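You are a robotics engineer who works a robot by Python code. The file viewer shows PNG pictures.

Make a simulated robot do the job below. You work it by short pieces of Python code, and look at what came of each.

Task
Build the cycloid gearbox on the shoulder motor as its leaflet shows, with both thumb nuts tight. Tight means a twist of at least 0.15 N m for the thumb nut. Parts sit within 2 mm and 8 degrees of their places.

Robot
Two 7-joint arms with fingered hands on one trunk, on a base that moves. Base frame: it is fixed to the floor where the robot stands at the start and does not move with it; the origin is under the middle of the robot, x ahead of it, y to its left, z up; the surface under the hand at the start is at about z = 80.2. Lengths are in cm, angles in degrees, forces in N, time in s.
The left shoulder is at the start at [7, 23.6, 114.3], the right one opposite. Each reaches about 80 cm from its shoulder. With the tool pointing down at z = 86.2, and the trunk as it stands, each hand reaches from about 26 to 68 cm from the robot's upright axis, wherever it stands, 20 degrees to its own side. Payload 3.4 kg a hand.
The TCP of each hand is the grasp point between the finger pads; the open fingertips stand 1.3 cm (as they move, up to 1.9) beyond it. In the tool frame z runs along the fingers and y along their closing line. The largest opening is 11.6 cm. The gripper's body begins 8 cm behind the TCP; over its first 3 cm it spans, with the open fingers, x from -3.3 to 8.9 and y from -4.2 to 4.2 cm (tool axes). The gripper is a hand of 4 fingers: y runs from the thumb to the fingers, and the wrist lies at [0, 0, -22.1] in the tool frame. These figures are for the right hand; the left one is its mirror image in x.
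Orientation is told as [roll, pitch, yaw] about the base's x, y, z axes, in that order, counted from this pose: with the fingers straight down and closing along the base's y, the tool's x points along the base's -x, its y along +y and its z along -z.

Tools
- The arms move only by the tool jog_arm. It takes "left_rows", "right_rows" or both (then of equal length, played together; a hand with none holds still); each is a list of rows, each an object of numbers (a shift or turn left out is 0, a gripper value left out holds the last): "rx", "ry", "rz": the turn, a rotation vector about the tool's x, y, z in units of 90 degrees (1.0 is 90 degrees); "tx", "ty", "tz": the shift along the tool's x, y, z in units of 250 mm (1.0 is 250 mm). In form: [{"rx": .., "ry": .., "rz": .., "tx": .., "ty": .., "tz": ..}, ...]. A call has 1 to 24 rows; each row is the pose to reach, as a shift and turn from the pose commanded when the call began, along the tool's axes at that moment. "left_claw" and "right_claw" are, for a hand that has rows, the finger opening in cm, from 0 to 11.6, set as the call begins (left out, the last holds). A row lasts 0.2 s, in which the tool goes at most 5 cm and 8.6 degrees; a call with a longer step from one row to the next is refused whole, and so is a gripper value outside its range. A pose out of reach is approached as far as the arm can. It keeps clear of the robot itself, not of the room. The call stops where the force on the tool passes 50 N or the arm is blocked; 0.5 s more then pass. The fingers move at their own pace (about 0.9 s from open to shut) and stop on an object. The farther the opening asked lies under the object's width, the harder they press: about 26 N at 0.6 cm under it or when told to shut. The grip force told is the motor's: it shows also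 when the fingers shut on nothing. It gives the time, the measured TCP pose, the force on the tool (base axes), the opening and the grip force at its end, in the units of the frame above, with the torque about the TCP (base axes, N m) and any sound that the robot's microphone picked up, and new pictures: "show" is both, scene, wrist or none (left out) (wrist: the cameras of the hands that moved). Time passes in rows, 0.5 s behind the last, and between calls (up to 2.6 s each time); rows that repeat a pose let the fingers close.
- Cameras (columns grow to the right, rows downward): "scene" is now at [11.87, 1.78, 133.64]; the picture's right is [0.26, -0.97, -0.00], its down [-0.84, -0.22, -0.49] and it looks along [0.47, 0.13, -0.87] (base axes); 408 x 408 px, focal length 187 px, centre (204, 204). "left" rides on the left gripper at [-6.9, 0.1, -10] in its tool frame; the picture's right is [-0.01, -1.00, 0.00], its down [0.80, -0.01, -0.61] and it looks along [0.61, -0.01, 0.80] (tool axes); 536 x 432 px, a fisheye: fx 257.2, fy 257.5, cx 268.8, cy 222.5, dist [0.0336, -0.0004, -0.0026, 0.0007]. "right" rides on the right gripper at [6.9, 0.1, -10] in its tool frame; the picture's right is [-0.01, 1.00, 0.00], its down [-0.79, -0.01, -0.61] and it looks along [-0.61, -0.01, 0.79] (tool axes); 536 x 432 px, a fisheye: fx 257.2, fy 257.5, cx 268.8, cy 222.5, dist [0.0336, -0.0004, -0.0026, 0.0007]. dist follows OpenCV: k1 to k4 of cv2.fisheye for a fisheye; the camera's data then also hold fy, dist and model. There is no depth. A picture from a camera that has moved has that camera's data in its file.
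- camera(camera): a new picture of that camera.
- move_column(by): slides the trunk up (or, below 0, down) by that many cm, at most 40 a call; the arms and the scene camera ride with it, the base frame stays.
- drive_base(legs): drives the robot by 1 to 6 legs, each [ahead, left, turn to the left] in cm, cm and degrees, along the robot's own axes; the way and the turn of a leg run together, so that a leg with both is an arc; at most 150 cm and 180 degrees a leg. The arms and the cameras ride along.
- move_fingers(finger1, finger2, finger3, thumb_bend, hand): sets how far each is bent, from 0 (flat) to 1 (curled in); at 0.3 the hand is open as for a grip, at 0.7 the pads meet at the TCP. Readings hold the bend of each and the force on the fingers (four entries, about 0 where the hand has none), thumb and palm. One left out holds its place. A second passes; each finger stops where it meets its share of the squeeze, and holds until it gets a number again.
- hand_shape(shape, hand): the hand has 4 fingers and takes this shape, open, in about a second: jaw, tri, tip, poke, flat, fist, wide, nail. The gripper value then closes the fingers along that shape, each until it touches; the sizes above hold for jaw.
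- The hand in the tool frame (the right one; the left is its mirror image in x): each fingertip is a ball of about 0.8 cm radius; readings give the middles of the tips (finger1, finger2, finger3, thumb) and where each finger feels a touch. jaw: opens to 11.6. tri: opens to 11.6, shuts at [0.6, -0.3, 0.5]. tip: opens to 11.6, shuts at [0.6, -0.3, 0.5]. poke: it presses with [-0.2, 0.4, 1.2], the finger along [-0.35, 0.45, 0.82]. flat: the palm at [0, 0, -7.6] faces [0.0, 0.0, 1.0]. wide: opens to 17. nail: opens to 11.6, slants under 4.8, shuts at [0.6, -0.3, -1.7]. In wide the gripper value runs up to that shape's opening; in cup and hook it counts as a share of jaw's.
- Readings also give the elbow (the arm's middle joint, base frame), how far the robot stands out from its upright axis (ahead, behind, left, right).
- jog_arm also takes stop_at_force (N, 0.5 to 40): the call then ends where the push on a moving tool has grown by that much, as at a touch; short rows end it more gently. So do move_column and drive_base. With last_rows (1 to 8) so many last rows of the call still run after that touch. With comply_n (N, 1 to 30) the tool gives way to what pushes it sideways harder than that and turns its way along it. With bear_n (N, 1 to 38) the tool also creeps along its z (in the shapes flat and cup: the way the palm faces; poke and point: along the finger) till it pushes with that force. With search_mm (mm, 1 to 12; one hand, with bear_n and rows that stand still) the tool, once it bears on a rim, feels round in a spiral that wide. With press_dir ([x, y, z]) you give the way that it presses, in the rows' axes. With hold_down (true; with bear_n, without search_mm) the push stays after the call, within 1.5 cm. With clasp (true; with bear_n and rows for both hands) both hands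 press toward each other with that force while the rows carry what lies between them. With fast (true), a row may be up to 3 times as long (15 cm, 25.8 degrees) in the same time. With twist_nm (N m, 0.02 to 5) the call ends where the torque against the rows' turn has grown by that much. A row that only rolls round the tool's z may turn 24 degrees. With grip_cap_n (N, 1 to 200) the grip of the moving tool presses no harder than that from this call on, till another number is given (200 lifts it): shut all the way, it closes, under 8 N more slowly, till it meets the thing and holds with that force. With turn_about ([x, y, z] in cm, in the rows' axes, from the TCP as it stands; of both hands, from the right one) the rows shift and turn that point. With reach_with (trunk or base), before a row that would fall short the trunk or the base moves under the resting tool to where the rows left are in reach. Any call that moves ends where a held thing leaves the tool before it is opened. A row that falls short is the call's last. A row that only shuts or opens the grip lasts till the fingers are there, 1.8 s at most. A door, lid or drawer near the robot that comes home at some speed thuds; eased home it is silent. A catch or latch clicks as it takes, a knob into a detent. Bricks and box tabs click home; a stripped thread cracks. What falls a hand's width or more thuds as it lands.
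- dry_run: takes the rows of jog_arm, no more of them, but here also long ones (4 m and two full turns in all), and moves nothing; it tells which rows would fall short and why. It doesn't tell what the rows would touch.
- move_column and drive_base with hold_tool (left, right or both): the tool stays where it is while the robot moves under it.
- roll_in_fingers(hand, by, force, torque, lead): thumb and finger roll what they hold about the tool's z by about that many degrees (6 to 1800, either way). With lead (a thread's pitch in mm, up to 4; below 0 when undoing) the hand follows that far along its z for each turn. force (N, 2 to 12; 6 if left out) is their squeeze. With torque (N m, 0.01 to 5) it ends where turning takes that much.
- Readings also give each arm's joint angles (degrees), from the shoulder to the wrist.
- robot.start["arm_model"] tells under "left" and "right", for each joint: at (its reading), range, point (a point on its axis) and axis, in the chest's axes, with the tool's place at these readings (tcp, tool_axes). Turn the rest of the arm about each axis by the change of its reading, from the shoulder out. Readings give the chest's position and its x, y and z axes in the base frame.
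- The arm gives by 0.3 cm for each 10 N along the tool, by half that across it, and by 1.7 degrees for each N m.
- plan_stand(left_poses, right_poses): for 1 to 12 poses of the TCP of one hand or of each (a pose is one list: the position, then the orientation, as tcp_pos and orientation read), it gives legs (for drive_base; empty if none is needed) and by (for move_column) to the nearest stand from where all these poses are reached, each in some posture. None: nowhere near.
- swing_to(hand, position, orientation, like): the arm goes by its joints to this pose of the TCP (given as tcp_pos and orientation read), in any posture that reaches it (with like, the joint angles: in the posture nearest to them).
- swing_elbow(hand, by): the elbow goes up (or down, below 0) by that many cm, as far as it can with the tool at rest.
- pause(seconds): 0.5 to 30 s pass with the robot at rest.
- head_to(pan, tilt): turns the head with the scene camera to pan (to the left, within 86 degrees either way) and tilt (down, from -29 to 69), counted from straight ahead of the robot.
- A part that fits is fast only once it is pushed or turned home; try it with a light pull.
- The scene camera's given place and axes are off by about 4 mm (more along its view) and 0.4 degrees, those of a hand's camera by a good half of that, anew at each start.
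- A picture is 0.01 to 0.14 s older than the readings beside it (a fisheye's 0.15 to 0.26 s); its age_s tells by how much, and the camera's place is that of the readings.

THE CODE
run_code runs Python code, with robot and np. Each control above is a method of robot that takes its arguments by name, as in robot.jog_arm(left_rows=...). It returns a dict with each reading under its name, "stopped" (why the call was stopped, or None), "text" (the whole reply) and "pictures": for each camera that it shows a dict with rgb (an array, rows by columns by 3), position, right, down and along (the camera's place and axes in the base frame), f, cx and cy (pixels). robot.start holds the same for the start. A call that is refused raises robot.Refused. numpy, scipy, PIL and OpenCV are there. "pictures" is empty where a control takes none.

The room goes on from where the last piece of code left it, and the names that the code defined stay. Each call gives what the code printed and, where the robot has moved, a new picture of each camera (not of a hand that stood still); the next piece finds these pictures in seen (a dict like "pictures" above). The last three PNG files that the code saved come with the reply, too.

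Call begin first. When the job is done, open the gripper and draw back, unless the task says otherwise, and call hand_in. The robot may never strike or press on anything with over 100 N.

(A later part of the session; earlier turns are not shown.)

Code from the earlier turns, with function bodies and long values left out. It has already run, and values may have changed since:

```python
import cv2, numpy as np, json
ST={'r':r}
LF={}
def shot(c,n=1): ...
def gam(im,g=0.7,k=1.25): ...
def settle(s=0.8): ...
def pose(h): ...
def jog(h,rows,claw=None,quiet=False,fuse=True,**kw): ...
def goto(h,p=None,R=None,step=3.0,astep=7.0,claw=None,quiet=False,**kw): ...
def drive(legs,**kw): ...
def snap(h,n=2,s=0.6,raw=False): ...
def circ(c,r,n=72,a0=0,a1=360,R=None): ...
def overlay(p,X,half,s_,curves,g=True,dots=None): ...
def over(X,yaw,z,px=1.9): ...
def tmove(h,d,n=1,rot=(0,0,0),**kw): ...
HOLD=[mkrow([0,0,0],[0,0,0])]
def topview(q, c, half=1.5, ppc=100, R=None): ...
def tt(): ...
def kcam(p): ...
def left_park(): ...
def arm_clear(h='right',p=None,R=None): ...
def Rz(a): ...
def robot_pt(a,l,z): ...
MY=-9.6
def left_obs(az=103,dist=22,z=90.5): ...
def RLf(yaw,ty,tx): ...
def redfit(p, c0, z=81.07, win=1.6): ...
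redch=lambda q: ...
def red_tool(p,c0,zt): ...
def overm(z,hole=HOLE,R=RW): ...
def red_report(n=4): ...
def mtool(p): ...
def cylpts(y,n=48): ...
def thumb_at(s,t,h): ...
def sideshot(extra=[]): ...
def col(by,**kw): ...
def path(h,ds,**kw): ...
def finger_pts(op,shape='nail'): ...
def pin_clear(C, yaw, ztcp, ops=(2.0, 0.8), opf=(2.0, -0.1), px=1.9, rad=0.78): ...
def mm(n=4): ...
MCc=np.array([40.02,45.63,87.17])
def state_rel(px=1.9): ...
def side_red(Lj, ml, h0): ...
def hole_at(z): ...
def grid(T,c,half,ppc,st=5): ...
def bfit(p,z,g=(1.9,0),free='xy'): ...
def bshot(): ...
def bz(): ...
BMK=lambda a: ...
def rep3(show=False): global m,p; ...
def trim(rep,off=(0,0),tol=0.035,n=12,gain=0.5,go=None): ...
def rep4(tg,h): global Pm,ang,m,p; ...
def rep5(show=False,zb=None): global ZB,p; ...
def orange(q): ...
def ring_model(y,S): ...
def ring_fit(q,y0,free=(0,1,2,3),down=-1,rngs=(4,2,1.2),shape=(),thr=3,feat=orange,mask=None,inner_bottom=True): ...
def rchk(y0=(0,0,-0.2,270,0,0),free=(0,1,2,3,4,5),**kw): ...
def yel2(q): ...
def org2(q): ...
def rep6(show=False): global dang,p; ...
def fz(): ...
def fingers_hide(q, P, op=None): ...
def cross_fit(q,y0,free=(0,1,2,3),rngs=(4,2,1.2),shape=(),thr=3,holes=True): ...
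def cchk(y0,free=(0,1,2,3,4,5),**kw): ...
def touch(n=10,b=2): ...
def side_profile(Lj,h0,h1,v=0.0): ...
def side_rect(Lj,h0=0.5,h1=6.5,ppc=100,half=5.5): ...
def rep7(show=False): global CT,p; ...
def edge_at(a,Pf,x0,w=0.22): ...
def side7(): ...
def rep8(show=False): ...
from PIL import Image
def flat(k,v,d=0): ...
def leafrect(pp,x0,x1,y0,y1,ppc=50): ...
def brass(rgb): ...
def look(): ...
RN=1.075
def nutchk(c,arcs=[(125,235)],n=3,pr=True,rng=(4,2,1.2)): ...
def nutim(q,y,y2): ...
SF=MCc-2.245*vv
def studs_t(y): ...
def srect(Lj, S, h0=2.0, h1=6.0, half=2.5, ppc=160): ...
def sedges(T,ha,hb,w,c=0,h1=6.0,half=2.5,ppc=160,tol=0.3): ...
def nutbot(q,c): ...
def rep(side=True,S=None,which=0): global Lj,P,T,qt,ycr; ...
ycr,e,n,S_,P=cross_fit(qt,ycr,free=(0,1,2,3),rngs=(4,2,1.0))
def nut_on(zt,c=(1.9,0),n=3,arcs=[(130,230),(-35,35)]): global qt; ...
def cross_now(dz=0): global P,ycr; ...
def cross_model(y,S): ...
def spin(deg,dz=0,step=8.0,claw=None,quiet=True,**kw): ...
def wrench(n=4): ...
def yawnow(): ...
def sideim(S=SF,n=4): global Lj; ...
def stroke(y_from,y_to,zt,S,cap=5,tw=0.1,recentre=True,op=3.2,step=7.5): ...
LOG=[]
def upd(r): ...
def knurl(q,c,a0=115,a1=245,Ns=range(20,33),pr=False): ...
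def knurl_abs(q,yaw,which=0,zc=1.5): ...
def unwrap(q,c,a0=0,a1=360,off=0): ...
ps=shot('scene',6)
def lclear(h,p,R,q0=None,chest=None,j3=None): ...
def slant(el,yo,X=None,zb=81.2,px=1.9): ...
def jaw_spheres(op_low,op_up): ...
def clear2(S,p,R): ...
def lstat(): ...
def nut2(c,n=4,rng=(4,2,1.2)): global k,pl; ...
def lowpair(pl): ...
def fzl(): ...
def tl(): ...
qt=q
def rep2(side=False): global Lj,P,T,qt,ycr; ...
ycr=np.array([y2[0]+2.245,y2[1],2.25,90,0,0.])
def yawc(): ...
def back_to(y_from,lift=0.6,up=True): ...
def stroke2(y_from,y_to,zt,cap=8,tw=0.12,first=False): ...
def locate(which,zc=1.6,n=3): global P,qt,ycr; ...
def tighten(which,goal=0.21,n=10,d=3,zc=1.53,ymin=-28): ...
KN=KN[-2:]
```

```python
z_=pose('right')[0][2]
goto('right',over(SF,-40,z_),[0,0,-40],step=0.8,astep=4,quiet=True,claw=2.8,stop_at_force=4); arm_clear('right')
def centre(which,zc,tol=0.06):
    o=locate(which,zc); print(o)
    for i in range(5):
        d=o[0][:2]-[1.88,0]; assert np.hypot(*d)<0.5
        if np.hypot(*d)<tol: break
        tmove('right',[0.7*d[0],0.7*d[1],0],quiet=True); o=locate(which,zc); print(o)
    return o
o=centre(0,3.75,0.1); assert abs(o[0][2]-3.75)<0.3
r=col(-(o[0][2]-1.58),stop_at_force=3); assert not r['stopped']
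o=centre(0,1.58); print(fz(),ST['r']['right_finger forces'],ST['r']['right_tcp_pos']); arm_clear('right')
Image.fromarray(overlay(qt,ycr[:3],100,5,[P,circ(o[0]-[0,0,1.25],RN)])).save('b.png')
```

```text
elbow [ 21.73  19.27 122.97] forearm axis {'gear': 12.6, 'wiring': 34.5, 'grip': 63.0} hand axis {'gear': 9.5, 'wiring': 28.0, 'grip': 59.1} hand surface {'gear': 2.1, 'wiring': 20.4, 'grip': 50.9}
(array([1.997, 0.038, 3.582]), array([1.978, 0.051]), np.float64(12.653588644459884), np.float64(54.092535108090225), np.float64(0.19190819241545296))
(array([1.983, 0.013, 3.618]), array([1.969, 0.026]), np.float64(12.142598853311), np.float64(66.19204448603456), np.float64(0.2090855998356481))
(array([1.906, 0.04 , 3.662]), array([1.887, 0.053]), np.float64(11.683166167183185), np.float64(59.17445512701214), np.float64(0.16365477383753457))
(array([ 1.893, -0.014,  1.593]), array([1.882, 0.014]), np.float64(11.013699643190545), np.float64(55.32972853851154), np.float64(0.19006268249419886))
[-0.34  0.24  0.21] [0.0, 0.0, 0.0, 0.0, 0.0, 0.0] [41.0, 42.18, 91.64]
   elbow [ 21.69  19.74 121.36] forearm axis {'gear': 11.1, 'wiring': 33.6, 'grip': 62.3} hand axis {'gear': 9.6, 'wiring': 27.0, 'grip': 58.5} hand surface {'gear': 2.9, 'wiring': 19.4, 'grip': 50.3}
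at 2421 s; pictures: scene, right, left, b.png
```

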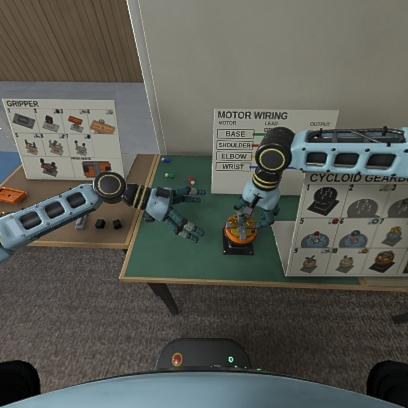

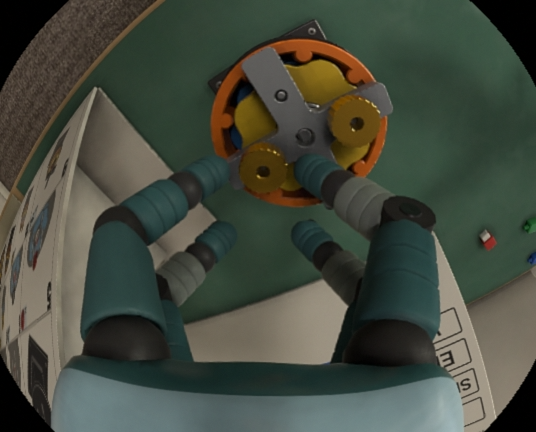

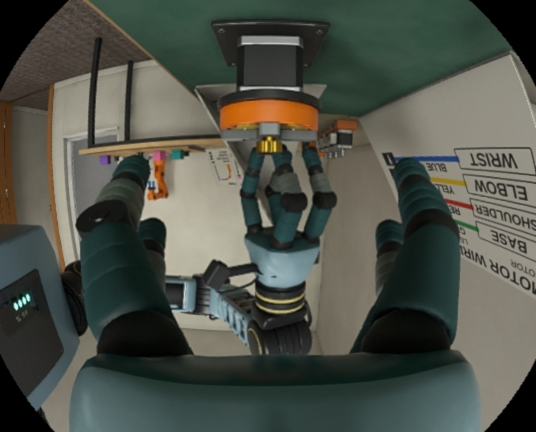

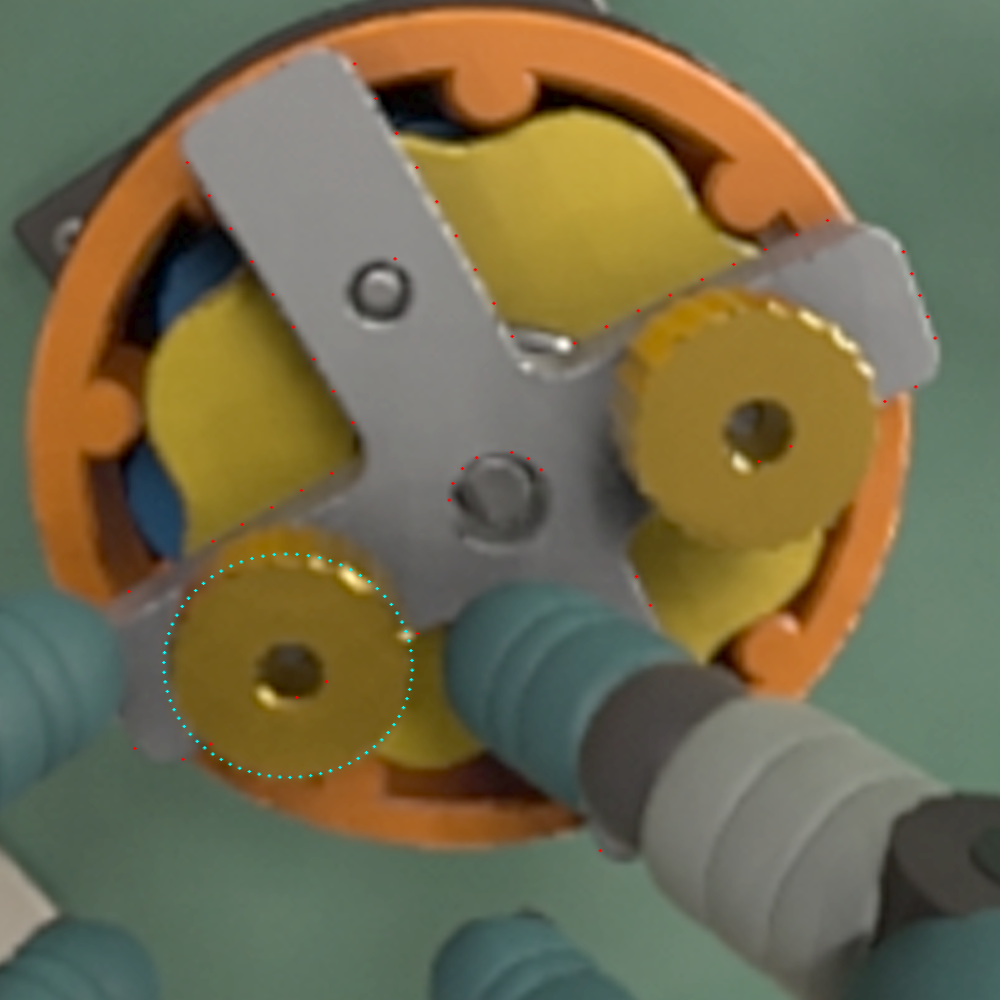

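```python
KN=[]
r=jog('right',HOLD*12,claw=0,grip_cap_n=26,quiet=True); tt(); print(wrench(3)); print(locate(0,1.55))
tighten(0,goal=0.225,n=12,d=3,zc=1.55,ymin=-140)
Image.fromarray(np.vstack([unwrap(k_[2],k_[3],-90,270,off=k_[4][3]+45) for k_ in KN])).save('a.png')
```

```text
2423.5 [24.1, 0.1, 0.0, 0.1, 24.3, 0.0] [[1.87, 1.07, 0.5], None, None, [1.8, -1.06, 0.37]] 1.16
(array([-1.843,  0.793, -0.183]), array([-0.013, -0.007,  0.06 ]), np.float64(0.04903432640848913))
(array([1.845, 0.023, 1.513]), array([1.821, 0.046]), np.float64(11.11233519258736), np.float64(66.5296338331619), np.float64(0.18240721679325814))
yaw -42.9 twist 0.050 Mz 0.077 knurl 12.3 (61) nut [1.778 0.008] F [-4.24   1.945  0.105] [23.6, 0.0, 0.0, 0.0, 23.8, 0.0] [[1.72, 1.13, 0.39], None, None, [1.69, -1.17, 0.38]]
yaw -45.9 twist 0.110 Mz 0.085 knurl 11.8 (84) nut [ 1.761 -0.003] F [-2.232  4.227 -0.133] [24.8, 0.0, 0.1, 0.1, 21.5, 0.0] [[1.75, 1.19, 0.41], None, None, [1.73, -0.97, 0.41]]
yaw -49.3 twist 0.022 Mz 0.010 knurl 10.1 (61) nut [ 1.698 -0.12 ] F [-2.53   3.942  5.098] [27.6, 0.0, 0.0, 0.0, 33.2, 0.0] [[1.81, 1.03, 0.94], None, None, [1.63, -1.16, 0.91]]
yaw -51.9 twist 0.125 Mz 0.085 knurl 9.6 (45) nut [ 1.663 -0.112] F [-0.795  4.422  7.56 ] [28.7, 0.1, 0.1, 0.1, 28.2, 0.1] [[1.76, 1.02, 1.03], None, None, [1.55, -1.03, 1.02]]
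yaw -54.9 twist 0.147 Mz 0.105 knurl 2.7 (14) nut [ 1.616 -0.101] F [-0.365  4.385  7.21 ] [28.2, 0.0, 0.1, 0.1, 24.5, 0.0] [[1.82, 1.06, 0.98], None, None, [1.52, -1.17, 0.99]]
at 2443 s; pictures: scene, right, a.png
```

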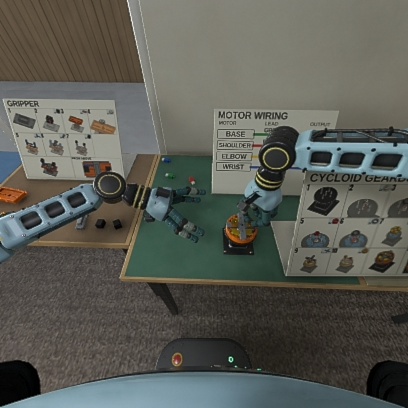

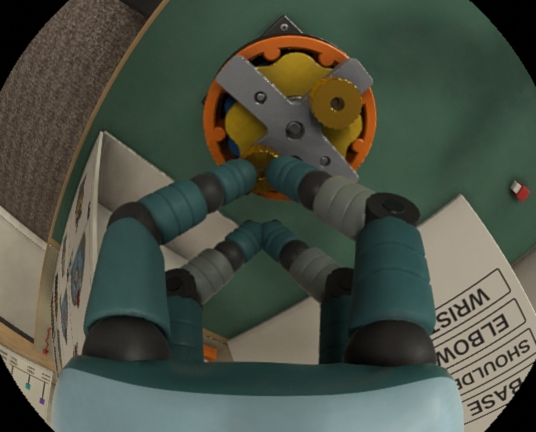

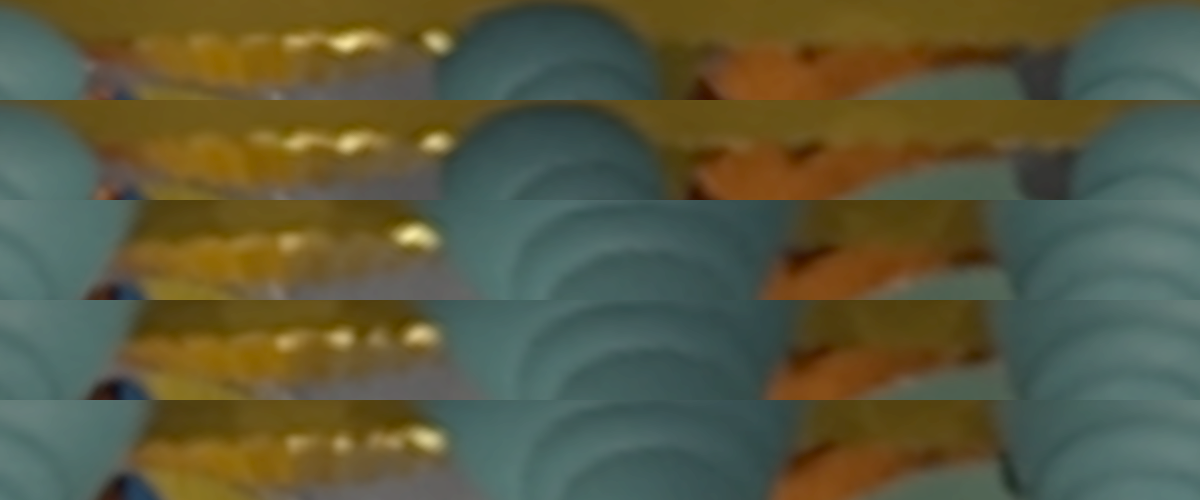

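```python
jog('right',HOLD*6,claw=2.8,quiet=True); print(fz(),ST['r']['right_finger forces'])
o=locate(0,1.6); print(o)
col(0.3); spin(22,step=5,stop_at_force=4)
o=centre(0,1.9,0.08)
r=col(-(o[0][2]-1.36),stop_at_force=3); print(r['stopped'])
o=centre(0,1.38); print(fz(),ST['r']['right_finger forces'],ST['r']['right_tcp_pos'],yawc()); arm_clear('right')
Image.fromarray(overlay(qt,ycr[:3],100,5,[P,circ(o[0]-[0,0,1.25],RN)])).save('b.png')
Image.fromarray(sideim(SF)).save('a.png')
```

```text
[ 0.02 -0.04  0.  ] [0.0, 0.0, 0.1, 0.0, 0.1, 0.0]
(array([ 1.634, -0.077,  2.088]), array([ 1.623, -0.066]), np.float64(12.814621536589009), np.float64(45.11734501956532), np.float64(0.26738778977082545))
(array([1.587, 0.011, 2.464]), array([1.592, 0.026]), np.float64(11.933020505608638), np.float64(43.44608857903135), np.float64(0.24251091916567924))
(array([1.755, 0.083, 2.422]), array([1.776, 0.08 ]), np.float64(11.821257150289071), np.float64(73.2336081650846), np.float64(0.24311487370757534))
(array([1.867, 0.017, 2.403]), array([1.863, 0.016]), np.float64(12.059161791759578), np.float64(56.06226406309874), np.float64(0.22967367049389636))
None
(array([1.84 , 0.002, 1.402]), array([1.852, 0.016]), np.float64(11.459022691944867), np.float64(17.90901402271521), np.float64(0.2232577567315177))
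[ 0.08 -0.1  -0.16] [0.0, 0.1, 0.1, 0.0, 0.1, 0.0] [39.96, 41.56, 91.35] -76.6
   elbow [ 20.78  18.73 121.18] forearm axis {'gear': 10.7, 'wiring': 34.2, 'grip': 63.6} hand axis {'gear': 8.6, 'wiring': 27.7, 'grip': 59.6} hand surface {'gear': 3.9, 'wiring': 18.7, 'grip': 51.1}
at 2455 s; pictures: scene, right, left, b.png, a.png
```

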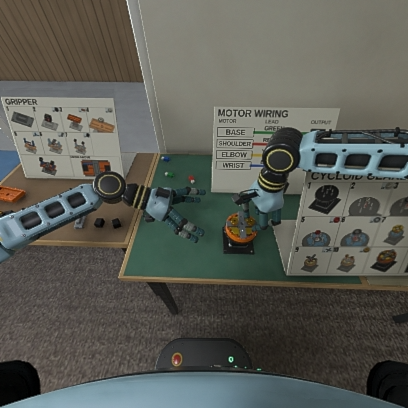

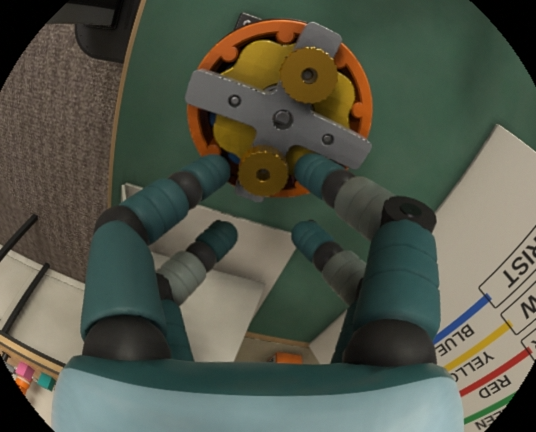

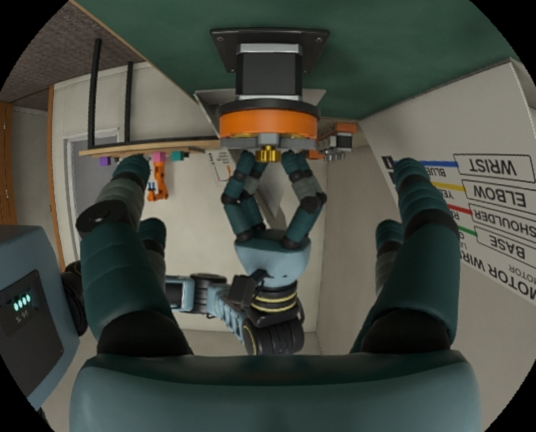

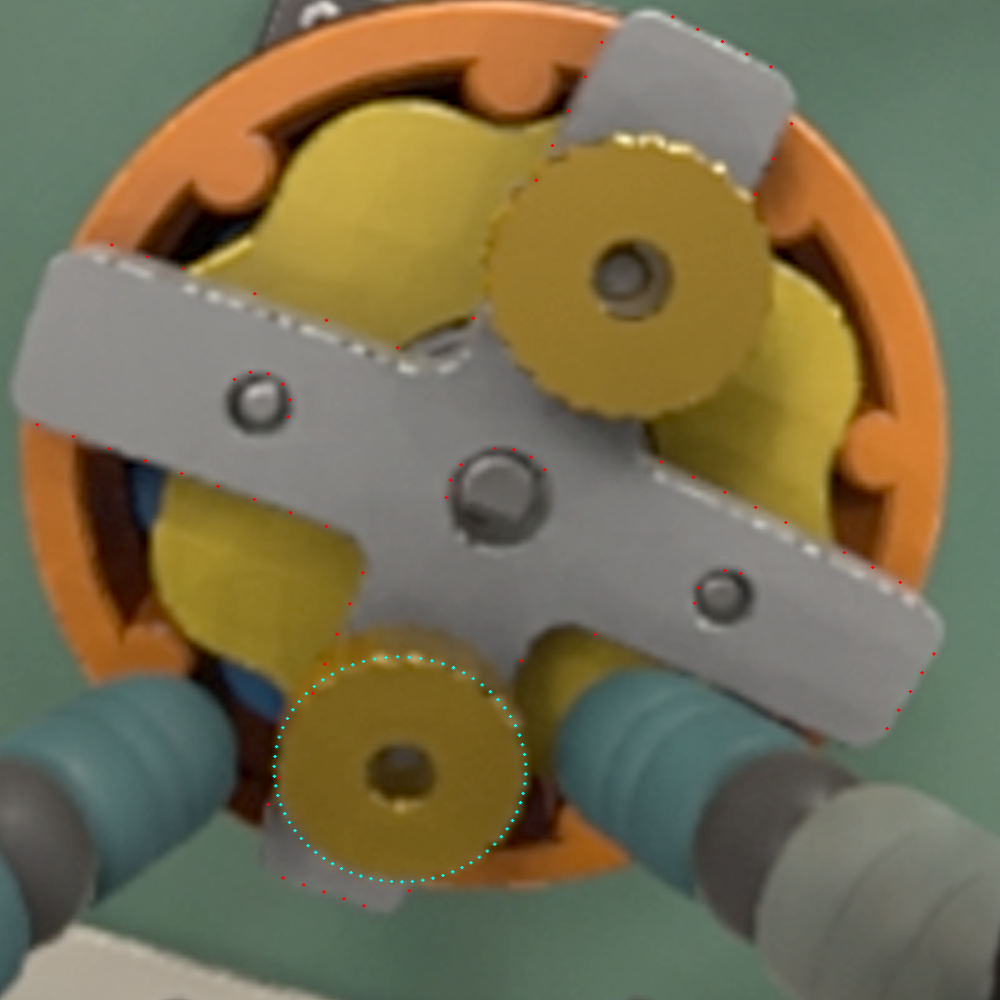

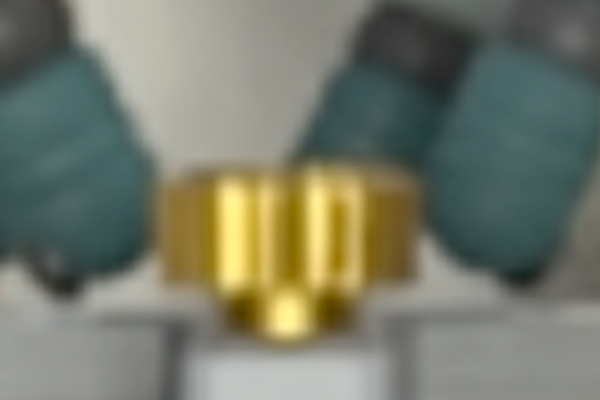

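```python
r=col(-0.2,stop_at_force=2); print(r['stopped'],fz(),ST['r']['right_finger forces'])
KN=[]
r=jog('right',HOLD*12,claw=0,grip_cap_n=26,quiet=True); tt(); print(wrench(3)); print(locate(0,1.2))
def tighten(which,goal=0.21,n=10,d=3,zc=1.53,ymin=-28):
    out=[]
    for i in range(n):
        if yawc()-d<ymin: break
        r=spin(d,step=1.5); F,M,tq=wrench(4); r0=ST['r']; o=locate(which,zc,4); KN.append((yawc(),tq,qt,np.r_[o[1],o[0][2]-1.25],ycr.copy()))
        print('yaw %.1f'%yawc(),'twist %.3f'%tq,'Mz %.3f'%M[2],'knurl %.1f (%.0f)'%(o[2],o[3]),'nut',o[0],'F',F,r0['right_finger forces'],r0.get('right_touch')); out.append(tq)
        if tq>goal or r['stopped'] or 'right_touch' not in ST['r'] or np.hypot(F[0],F[1])>6.5 or abs(F[2])>4 or abs(o[0][0]-1.9)>0.28: break
    return out
tighten(0,goal=0.225,n=13,d=3.5,zc=1.2,ymin=-126)
Image.fromarray(np.vstack([unwrap(k_[2],k_[3],-90,270,off=k_[4][3]+90) for k_ in KN])).save('a.png')
```

```text
None [-0.04 -0.17  0.02] [0.0, 0.0, 0.1, 0.0, 0.0, 0.0]
   2459.8 [23.0, 0.0, 0.1, 0.0, 23.9, 0.0] [[1.61, 1.12, 0.43], None, None, [1.87, -1.05, 0.28]] 1.13
(array([-1.49,  2.48,  0.06]), array([-0.03 , -0.01 ,  0.037]), np.float64(0.020070558421612317))
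(array([1.724, 0.01 , 1.163]), array([1.734, 0.015]), np.float64(11.700361562002897), np.float64(20.144413469137245), np.float64(0.2395554558504575))
yaw -80.5 twist -0.031 Mz -0.020 knurl 14.9 (21) nut [ 1.811 -0.019  1.183] F [-0.838  1.583 -0.058] [16.9, 0.0, 0.0, 0.0, 17.3, 0.0] [[1.88, 1.12, 0.45], None, None, [1.77, -1.09, 0.39]]
yaw -83.5 twist 0.022 Mz 0.035 knurl 12.9 (19) nut [ 1.806 -0.02   1.137] F [-0.703  0.033  1.16 ] [11.5, 0.0, 0.0, 0.0, 12.1, 0.1] [[1.86, 1.11, 0.46], None, None, [1.82, -1.12, 0.39]]
yaw -87.0 twist 0.015 Mz -0.015 knurl 12.2 (31) nut [1.855 0.031 1.202] F [1.505 1.323 0.17 ] [12.0, 0.0, 0.1, 0.1, 10.5, 0.1] [[1.9, 1.08, 0.43], None, None, [1.77, -1.04, 0.43]]
yaw -90.4 twist 0.064 Mz 0.080 knurl 12.2 (22) nut [1.846 0.001 1.209] F [-0.828  0.52  -0.128] [23.4, 0.0, 0.0, 0.0, 24.3, 0.0] [[1.96, 1.17, 0.4], None, None, [1.78, -1.07, 0.43]]
yaw -93.8 twist 0.117 Mz 0.145 knurl 12.5 (28) nut [1.826 0.001 1.163] F [-1.433  0.223  1.02 ] [24.6, 0.1, 0.1, 0.0, 26.2, 0.1] [[1.77, 1.15, 0.34], None, None, [1.81, -1.04, 0.39]]
yaw -97.6 twist 0.210 Mz 0.193 knurl 0.1 (42) nut [1.87  0.024 1.175] F [1.163 1.78  1.127] [27.0, 0.1, 0.0, 0.0, 25.8, 0.0] [[1.89, 1.12, 0.34], None, None, [1.89, -0.96, 0.41]]
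yaw -100.5 twist 0.222 Mz 0.255 knurl 3.7 (47) nut [1.872 0.009 1.198] F [-1.433  1.782  0.135] [25.2, 0.0, 0.0, 0.0, 26.9, 0.1] [[1.82, 1.13, 0.34], None, None, [1.92, -1.08, 0.42]]
yaw -104.5 twist 0.193 Mz 0.152 knurl 8.5 (47) nut [1.851 0.034 1.209] F [ 2.115 -0.405 -0.01 ] [27.2, 0.1, 0.0, 0.0, 24.5, 0.0] [[1.79, 1.11, 0.38], None, None, [1.94, -1.03, 0.4]]
yaw -107.9 twist 0.241 Mz 0.203 knurl 9.4 (47) nut [1.852 0.031 1.203] F [ 2.005 -0.437  0.025] [27.4, 0.0, 0.0, 0.0, 25.5, 0.0] [[1.74, 1.11, 0.46], None, None, [1.89, -0.97, 0.34]]
at 2496 s; pictures: scene, right, a.png
```

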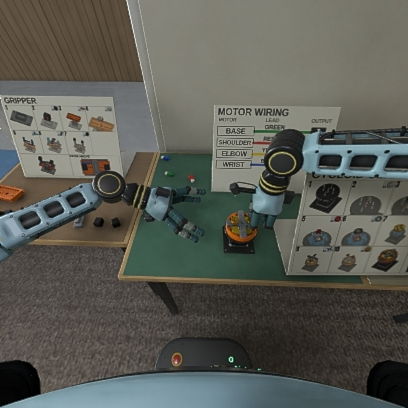

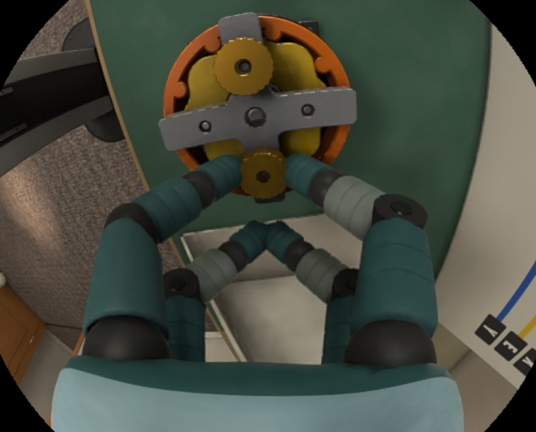

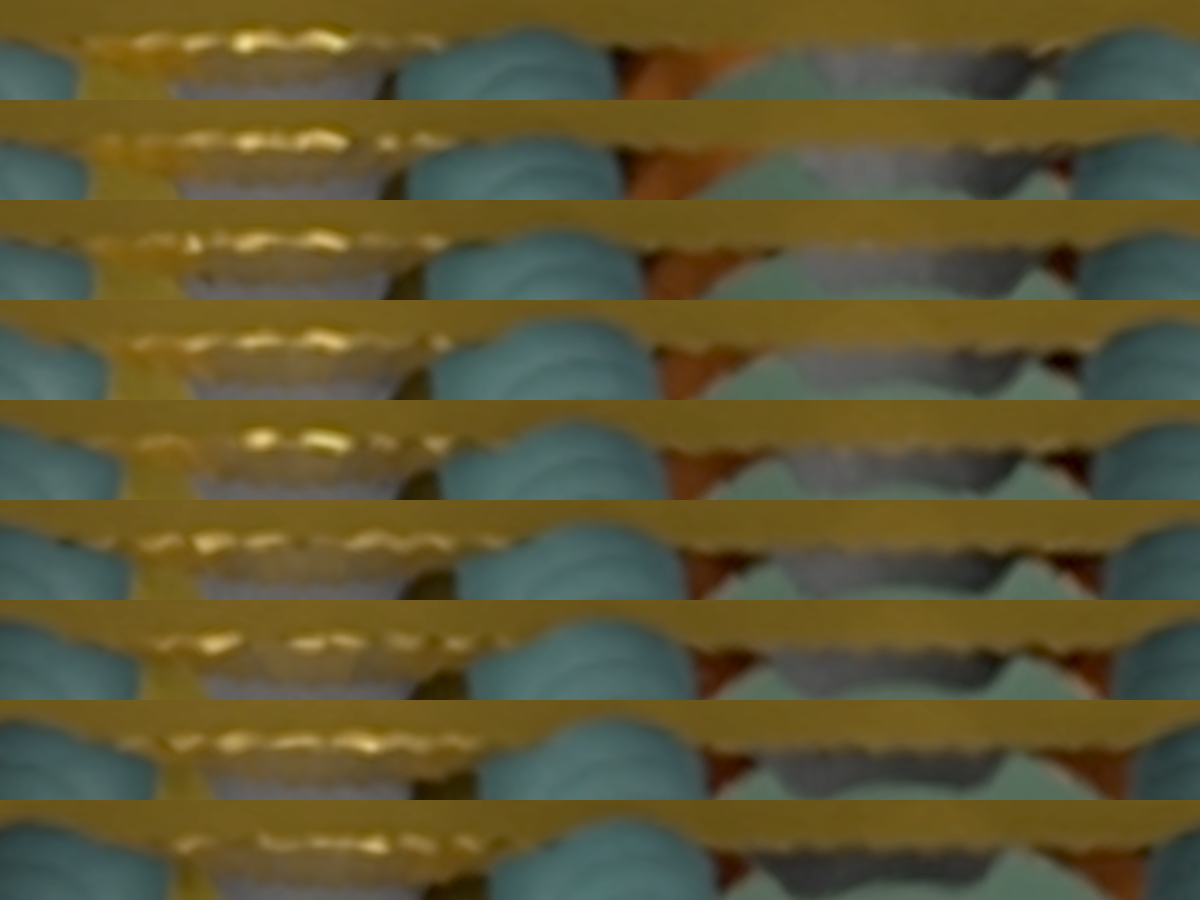

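```python
print('now',wrench(8))
tighten(0,goal=0.245,n=2,d=3.5,zc=1.2,ymin=-120)
print('final nut 1',wrench(10))
jog('right',HOLD*6,claw=2.8,quiet=True); print(ST['r']['right_finger forces'],wrench(4)); print(locate(0,1.2))
r=col(2.6,stop_at_force=4); print(r['stopped'],LOG)
goto('right',over(MCc,-99.6,95.5,6.0),[0,0,-99.6],step=0.8,quiet=True,claw=7,stop_at_force=4) if False else None
arm_clear('right')
```

```text
now (array([ 1.86 , -0.629, -0.005]), array([-0.023,  0.001,  0.171]), np.float64(0.20862636045459032))
yaw -111.4 twist 0.249 Mz 0.210 knurl 11.0 (41) nut [1.855 0.02  1.201] F [ 2.07  -0.4    0.058] [27.2, 0.0, 0.0, 0.0, 25.0, 0.0] [[1.82, 1.19, 0.38], None, None, [1.89, -1.13, 0.4]]
final nut 1 (array([ 2.373, -0.344,  0.009]), array([-0.023,  0.003,  0.192]), np.float64(0.23644847360228244))
[0.0, 0.1, 0.1, 0.1, 0.0, 0.0] (array([-0.175,  0.158, -0.03 ]), array([-0.005, -0.005, -0.005]), np.float64(-0.009195278187921313))
(array([1.859, 0.058, 1.271]), array([1.838, 0.042]), np.float64(10.653779731328882), np.float64(32.36496657188491), np.float64(0.1884703829324709))
None []
   elbow [ 20.41  18.46 124.  ] forearm axis {'gear': 13.0, 'wiring': 36.3, 'grip': 64.9} hand axis {'gear': 8.8, 'wiring': 29.8, 'grip': 60.9} hand surface {'gear': 4.9, 'wiring': 20.9, 'grip': 53.0}
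at 2516 s; pictures: scene, right, left
```

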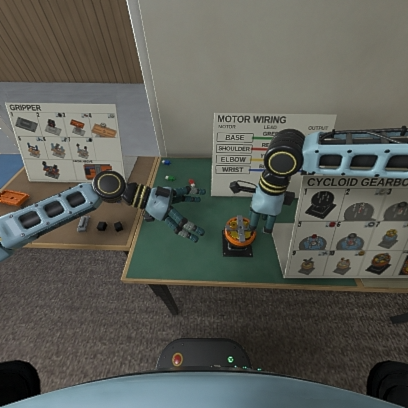

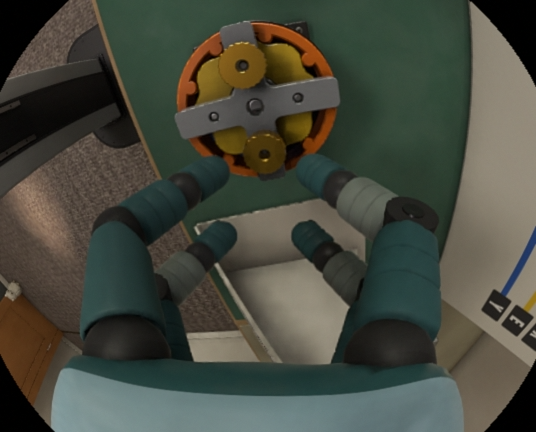

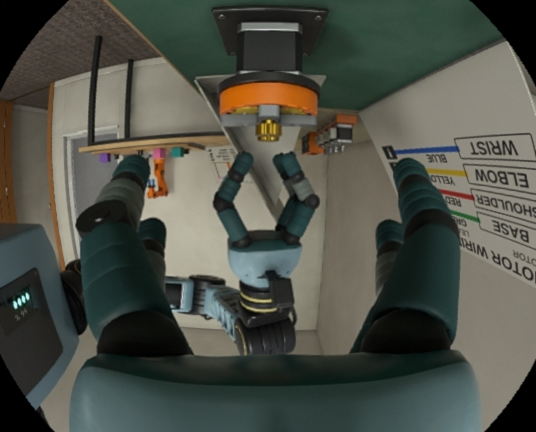

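```python
goto('right',over(MCc,-60,98,1.9),[0,0,-60],step=1.2,astep=5,quiet=True,stop_at_force=4)
goto('right',over(MCc,-9.6,102,4.6),[0,0,-9.6],step=1.2,astep=5,quiet=True,claw=6,stop_at_force=4); arm_clear('right')
p=snap('right',6); k=kcam(p)
tv=gam(topview(k,MCc+[0,0,2.2],half=5.6,ppc=60,R=Rz(MY)))
lf=cv2.resize(gam(leafrect(LF[(2,2)],32.5,39.7,22.1,29.3,80)),(672,672),interpolation=cv2.INTER_CUBIC)
Image.fromarray(np.hstack([tv[:672,:672],lf])).save('a.png')
left_obs(az=108,dist=22,z=90.8)
Lj=snap('left',8); T,_=srect(Lj,MCc,h0=-1.5,h1=5,half=5.5,ppc=100); Image.fromarray(gam(T)).save('b.png')
```

```text
elbow [ 23.52  22.39 124.7 ] forearm axis {'gear': 18.8, 'wiring': 36.0, 'grip': 61.5} hand axis {'gear': 13.3, 'wiring': 29.5, 'grip': 57.4} hand surface {'gear': 5.8, 'wiring': 22.9, 'grip': 48.7}
at 2524 s; pictures: scene, right, left, a.png, b.png
```

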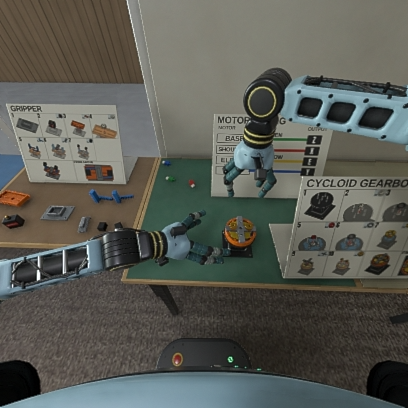

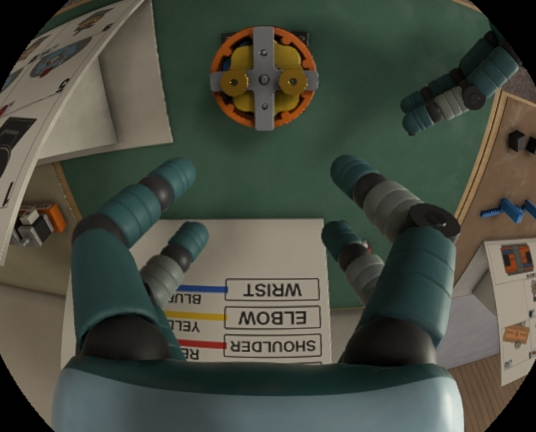

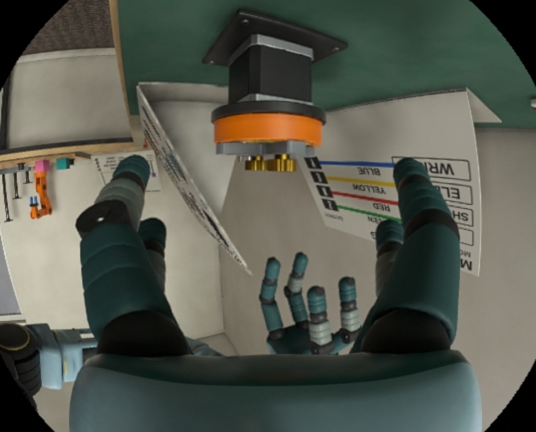

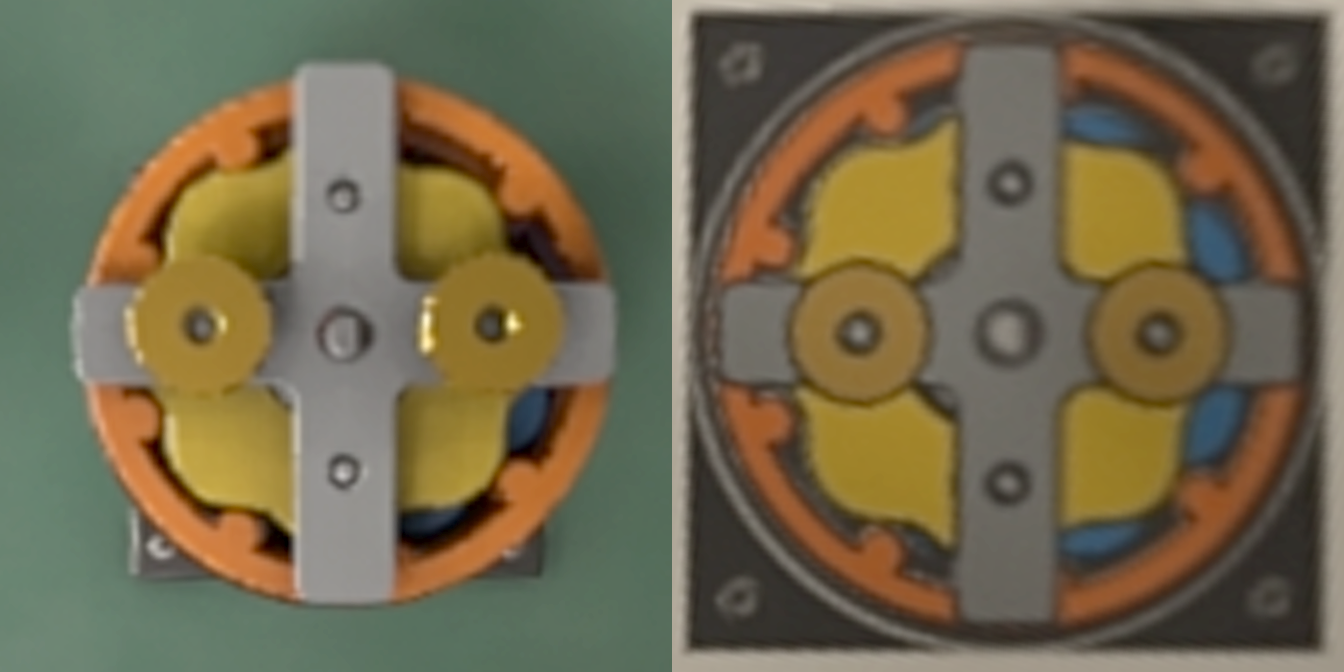

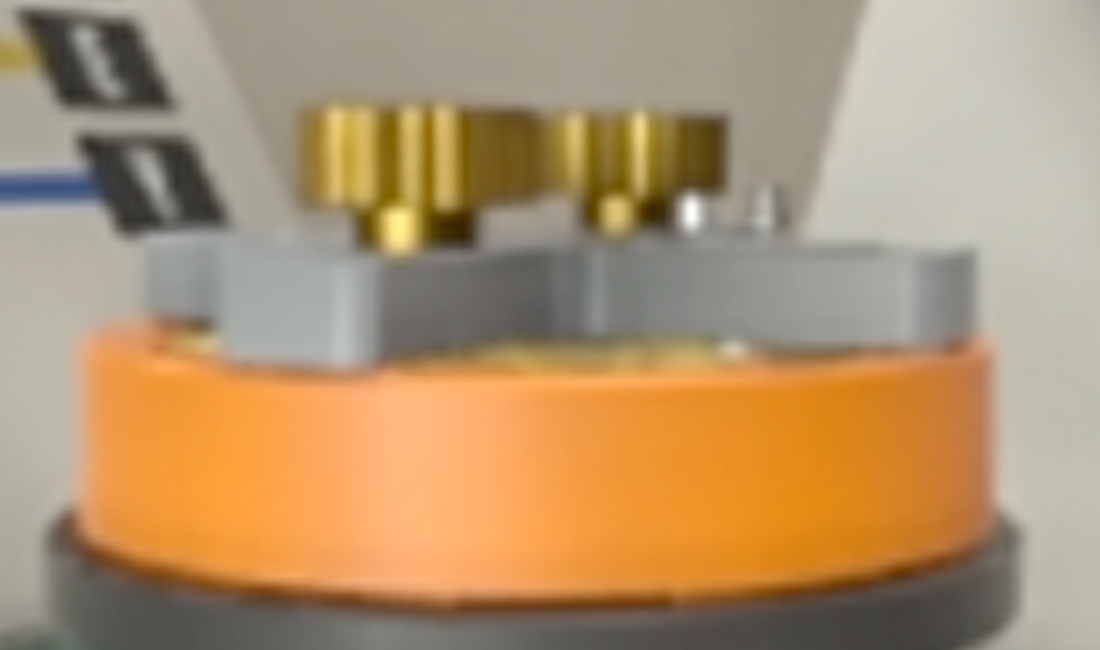

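```python
left_park()
goto('right',[43,46,116],[0,0,-9.6],quiet=True,claw=11.6)
goto('right',robot_pt(38,-24,121),[0,0,-9.6],quiet=True); arm_clear('right'); arm_clear('left')
r=drive([[-14,0,0]]); r=upd(robot.head_to(pan=0,tilt=38)); r=settle(2)
ps2=shot('scene',6); Image.fromarray(ps2['rgb']).resize((1224,1224),Image.BICUBIC).save('a.png')
Image.fromarray(np.hstack([topview(ps,[58,58,80.22],half=36,ppc=9),topview(ps2,[58,58,80.22],half=36,ppc=9)])).save('b.png')
print(r['right_tcp_pos'],r['left_tcp_pos'],r['right_grip_width'],r['left_grip_width'],r['stops so far'],LOG)
```

```text
!! left hand out of reach, approached as far as the arm can : row 3 (row 3: joint 4 at its end (1 is at the shoulder); short by 0.5 cm and 0.0 degrees)
t=2525.0 stop=None pos=[35.52, 60.44, 96.18] ori=[0.0, 65.1, 108.0] F=[0.7, 0.3, -0.3] T=[0.01, 0.0, -0.01] w=11.59 gf=0.0
    left hand out of reach, approached as far as the arm can : row 3 (row 3: joint 4 at its end (1 is at the shoulder); short by 0.5 cm and 0.0 degrees)
    stops so far : 1, the hardest at 51 N
Traceback (most recent call last):
  File "code274", line 1, in <module>
    left_park()
    ~~~~~~~~~^^
  File "code64", line 5, in left_park
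    if p[2]<100: goto('left',p-R[:,2]*np.array([1,1,0])*9+[0,0,5],quiet=True)
                 ~~~~^^^^^^^^^^^^^^^^^^^^^^^^^^^^^^^^^^^^^^^^^^^^^^^^^^^^^^^^
  File "code20", line 38, in goto
    if 'stop_at_force' not in kw and 'twist_nm' not in kw: raise RuntimeError('move fell short or stopped')
                                                           ^^^^^^^^^^^^^^^^^^^^^^^^^^^^^^^^^^^^^^^^^^^^^^^^
RuntimeError: move fell short or stopped
at 2525 s; pictures: scene, left
```

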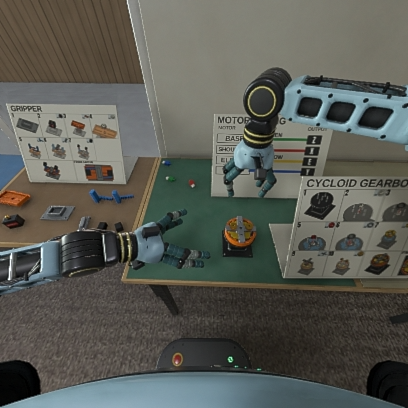

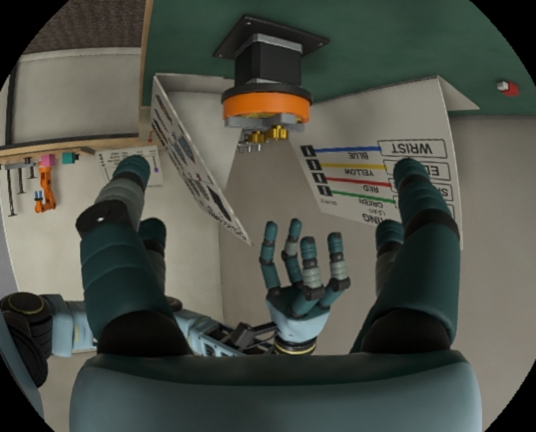

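```python
p_,R_=pose('left')
goto('left',p_+[9,3,5],R_,step=2,quiet=True,stop_at_force=6)
left_park()
goto('right',[43,46,116],[0,0,-9.6],quiet=True,claw=11.6)
goto('right',robot_pt(38,-24,121),[0,0,-9.6],quiet=True); arm_clear('right'); arm_clear('left')
r=drive([[-14,0,0]]); r=upd(robot.head_to(pan=0,tilt=38)); r=settle(2)
ps2=shot('scene',6); Image.fromarray(ps2['rgb']).resize((1224,1224),Image.BICUBIC).save('a.png')
Image.fromarray(np.hstack([topview(ps,[58,58,80.22],half=36,ppc=9),topview(ps2,[58,58,80.22],half=36,ppc=9)])).save('b.png')
print(r['right_tcp_pos'],r['left_tcp_pos'],r['right_grip_width'],r['left_grip_width'],r['stops so far'])
```

```text
elbow [ 11.28  15.36 129.29] forearm axis {'gear': 34.8, 'wiring': 55.1, 'grip': 84.3} hand axis {'gear': 25.0, 'wiring': 47.4, 'grip': 79.4} hand surface {'gear': 16.4, 'wiring': 40.9, 'grip': 70.8}
   elbow [ 12.61 111.52 118.24] forearm axis {'gear': 73.3, 'wiring': 68.9, 'grip': 55.9} hand axis {'gear': 60.4, 'wiring': 56.5, 'grip': 49.1} hand surface {'gear': 52.3, 'wiring': 49.1, 'grip': 40.1}
base [-15.14, 64.06, -7.4] None
[18.69, 34.9, 121.03] [30.27, 84.91, 119.15] 11.54 11.59 1, the hardest at 51 N
at 2541 s; pictures: scene, right, left, a.png, b.png
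```

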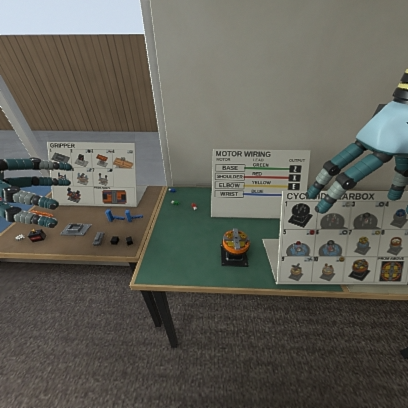

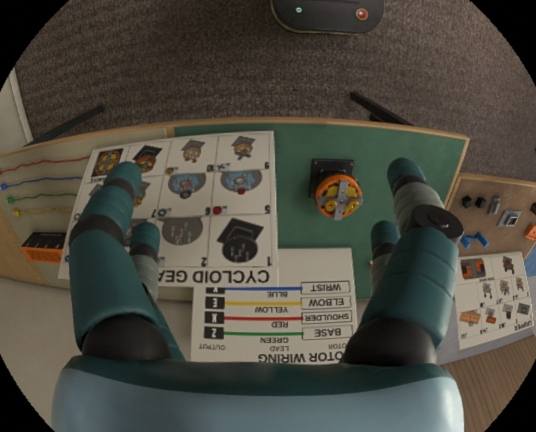

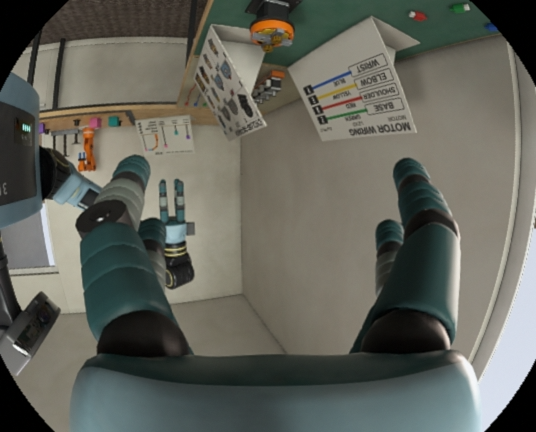

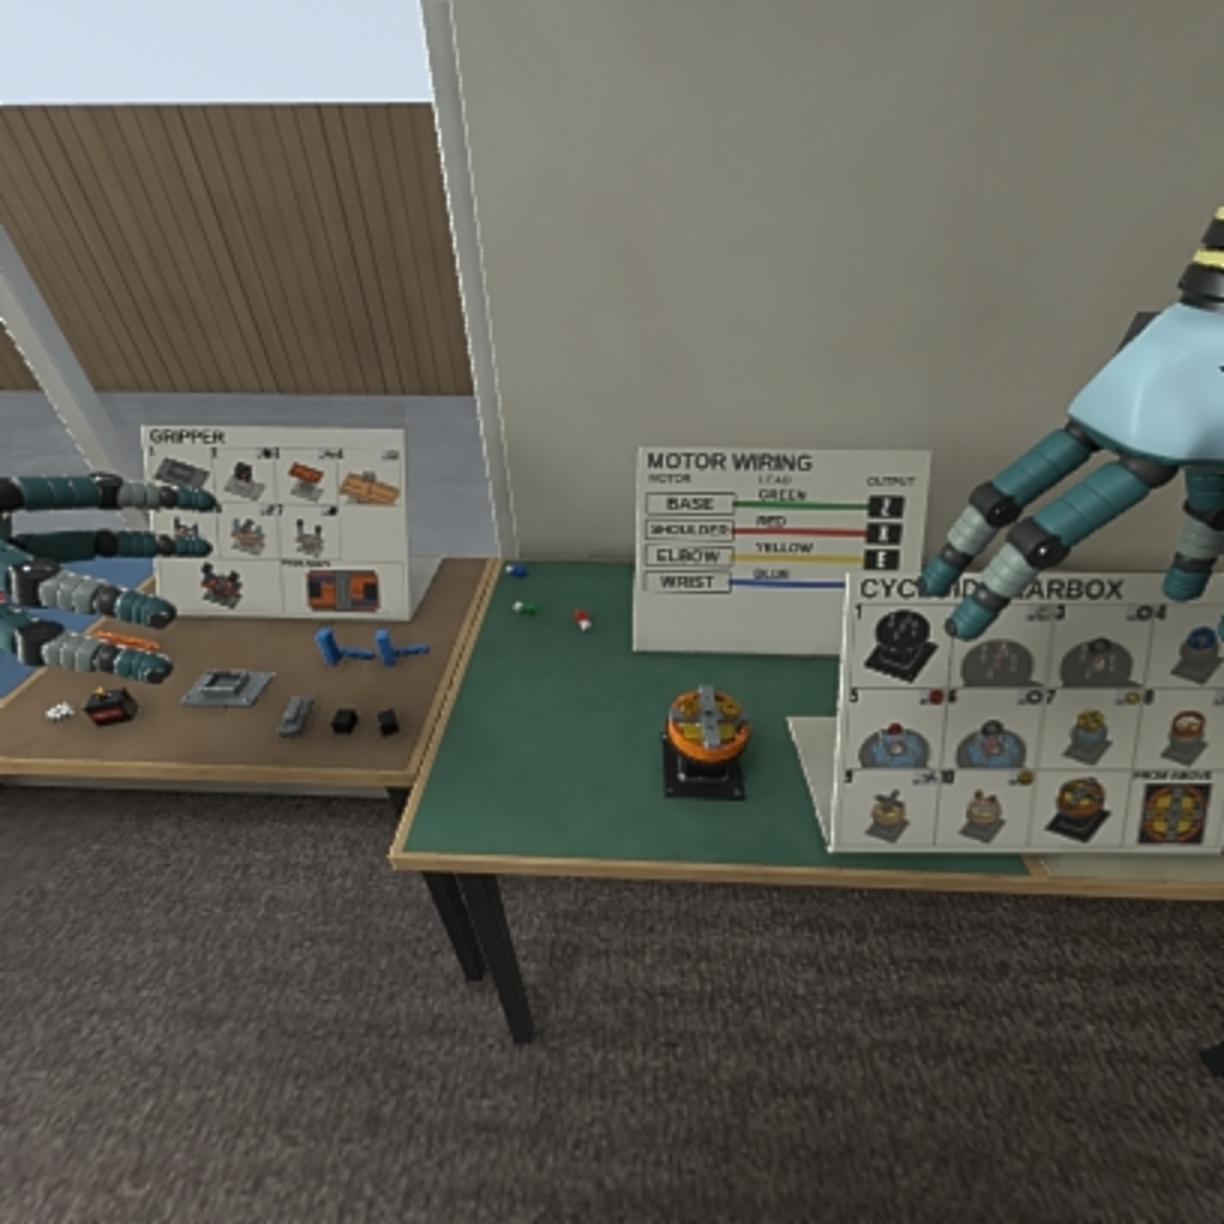

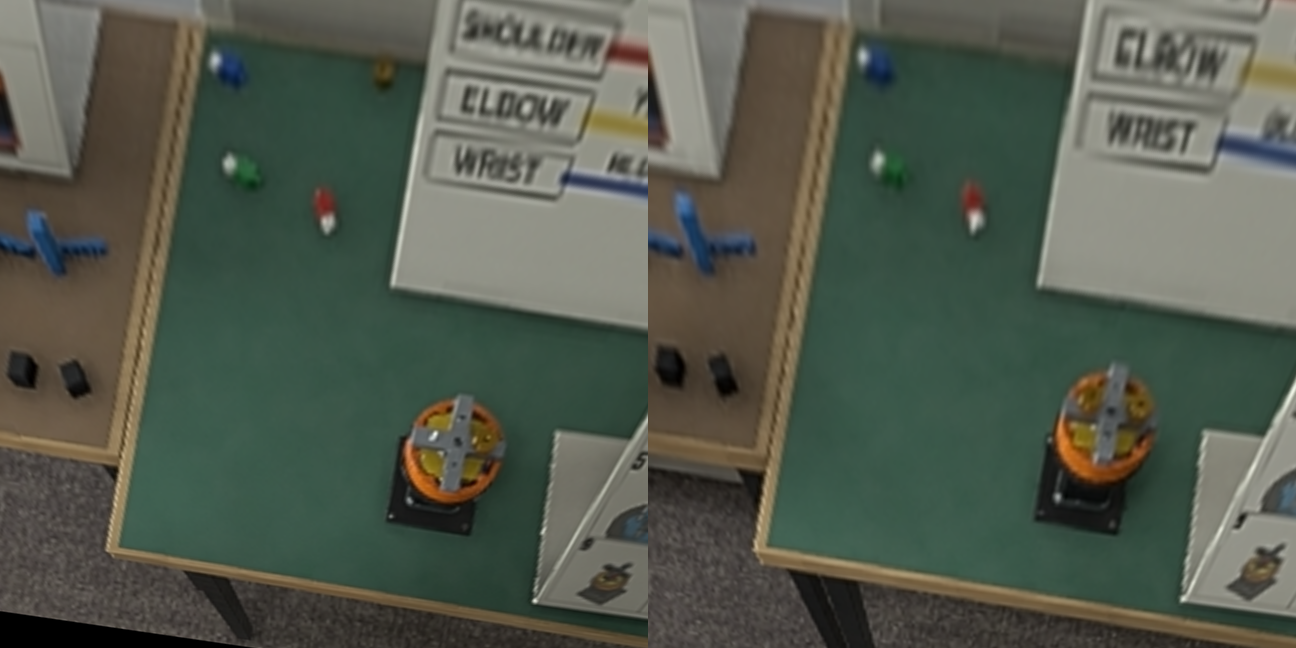

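Request:
hand_in()

```text
Handed in.
```

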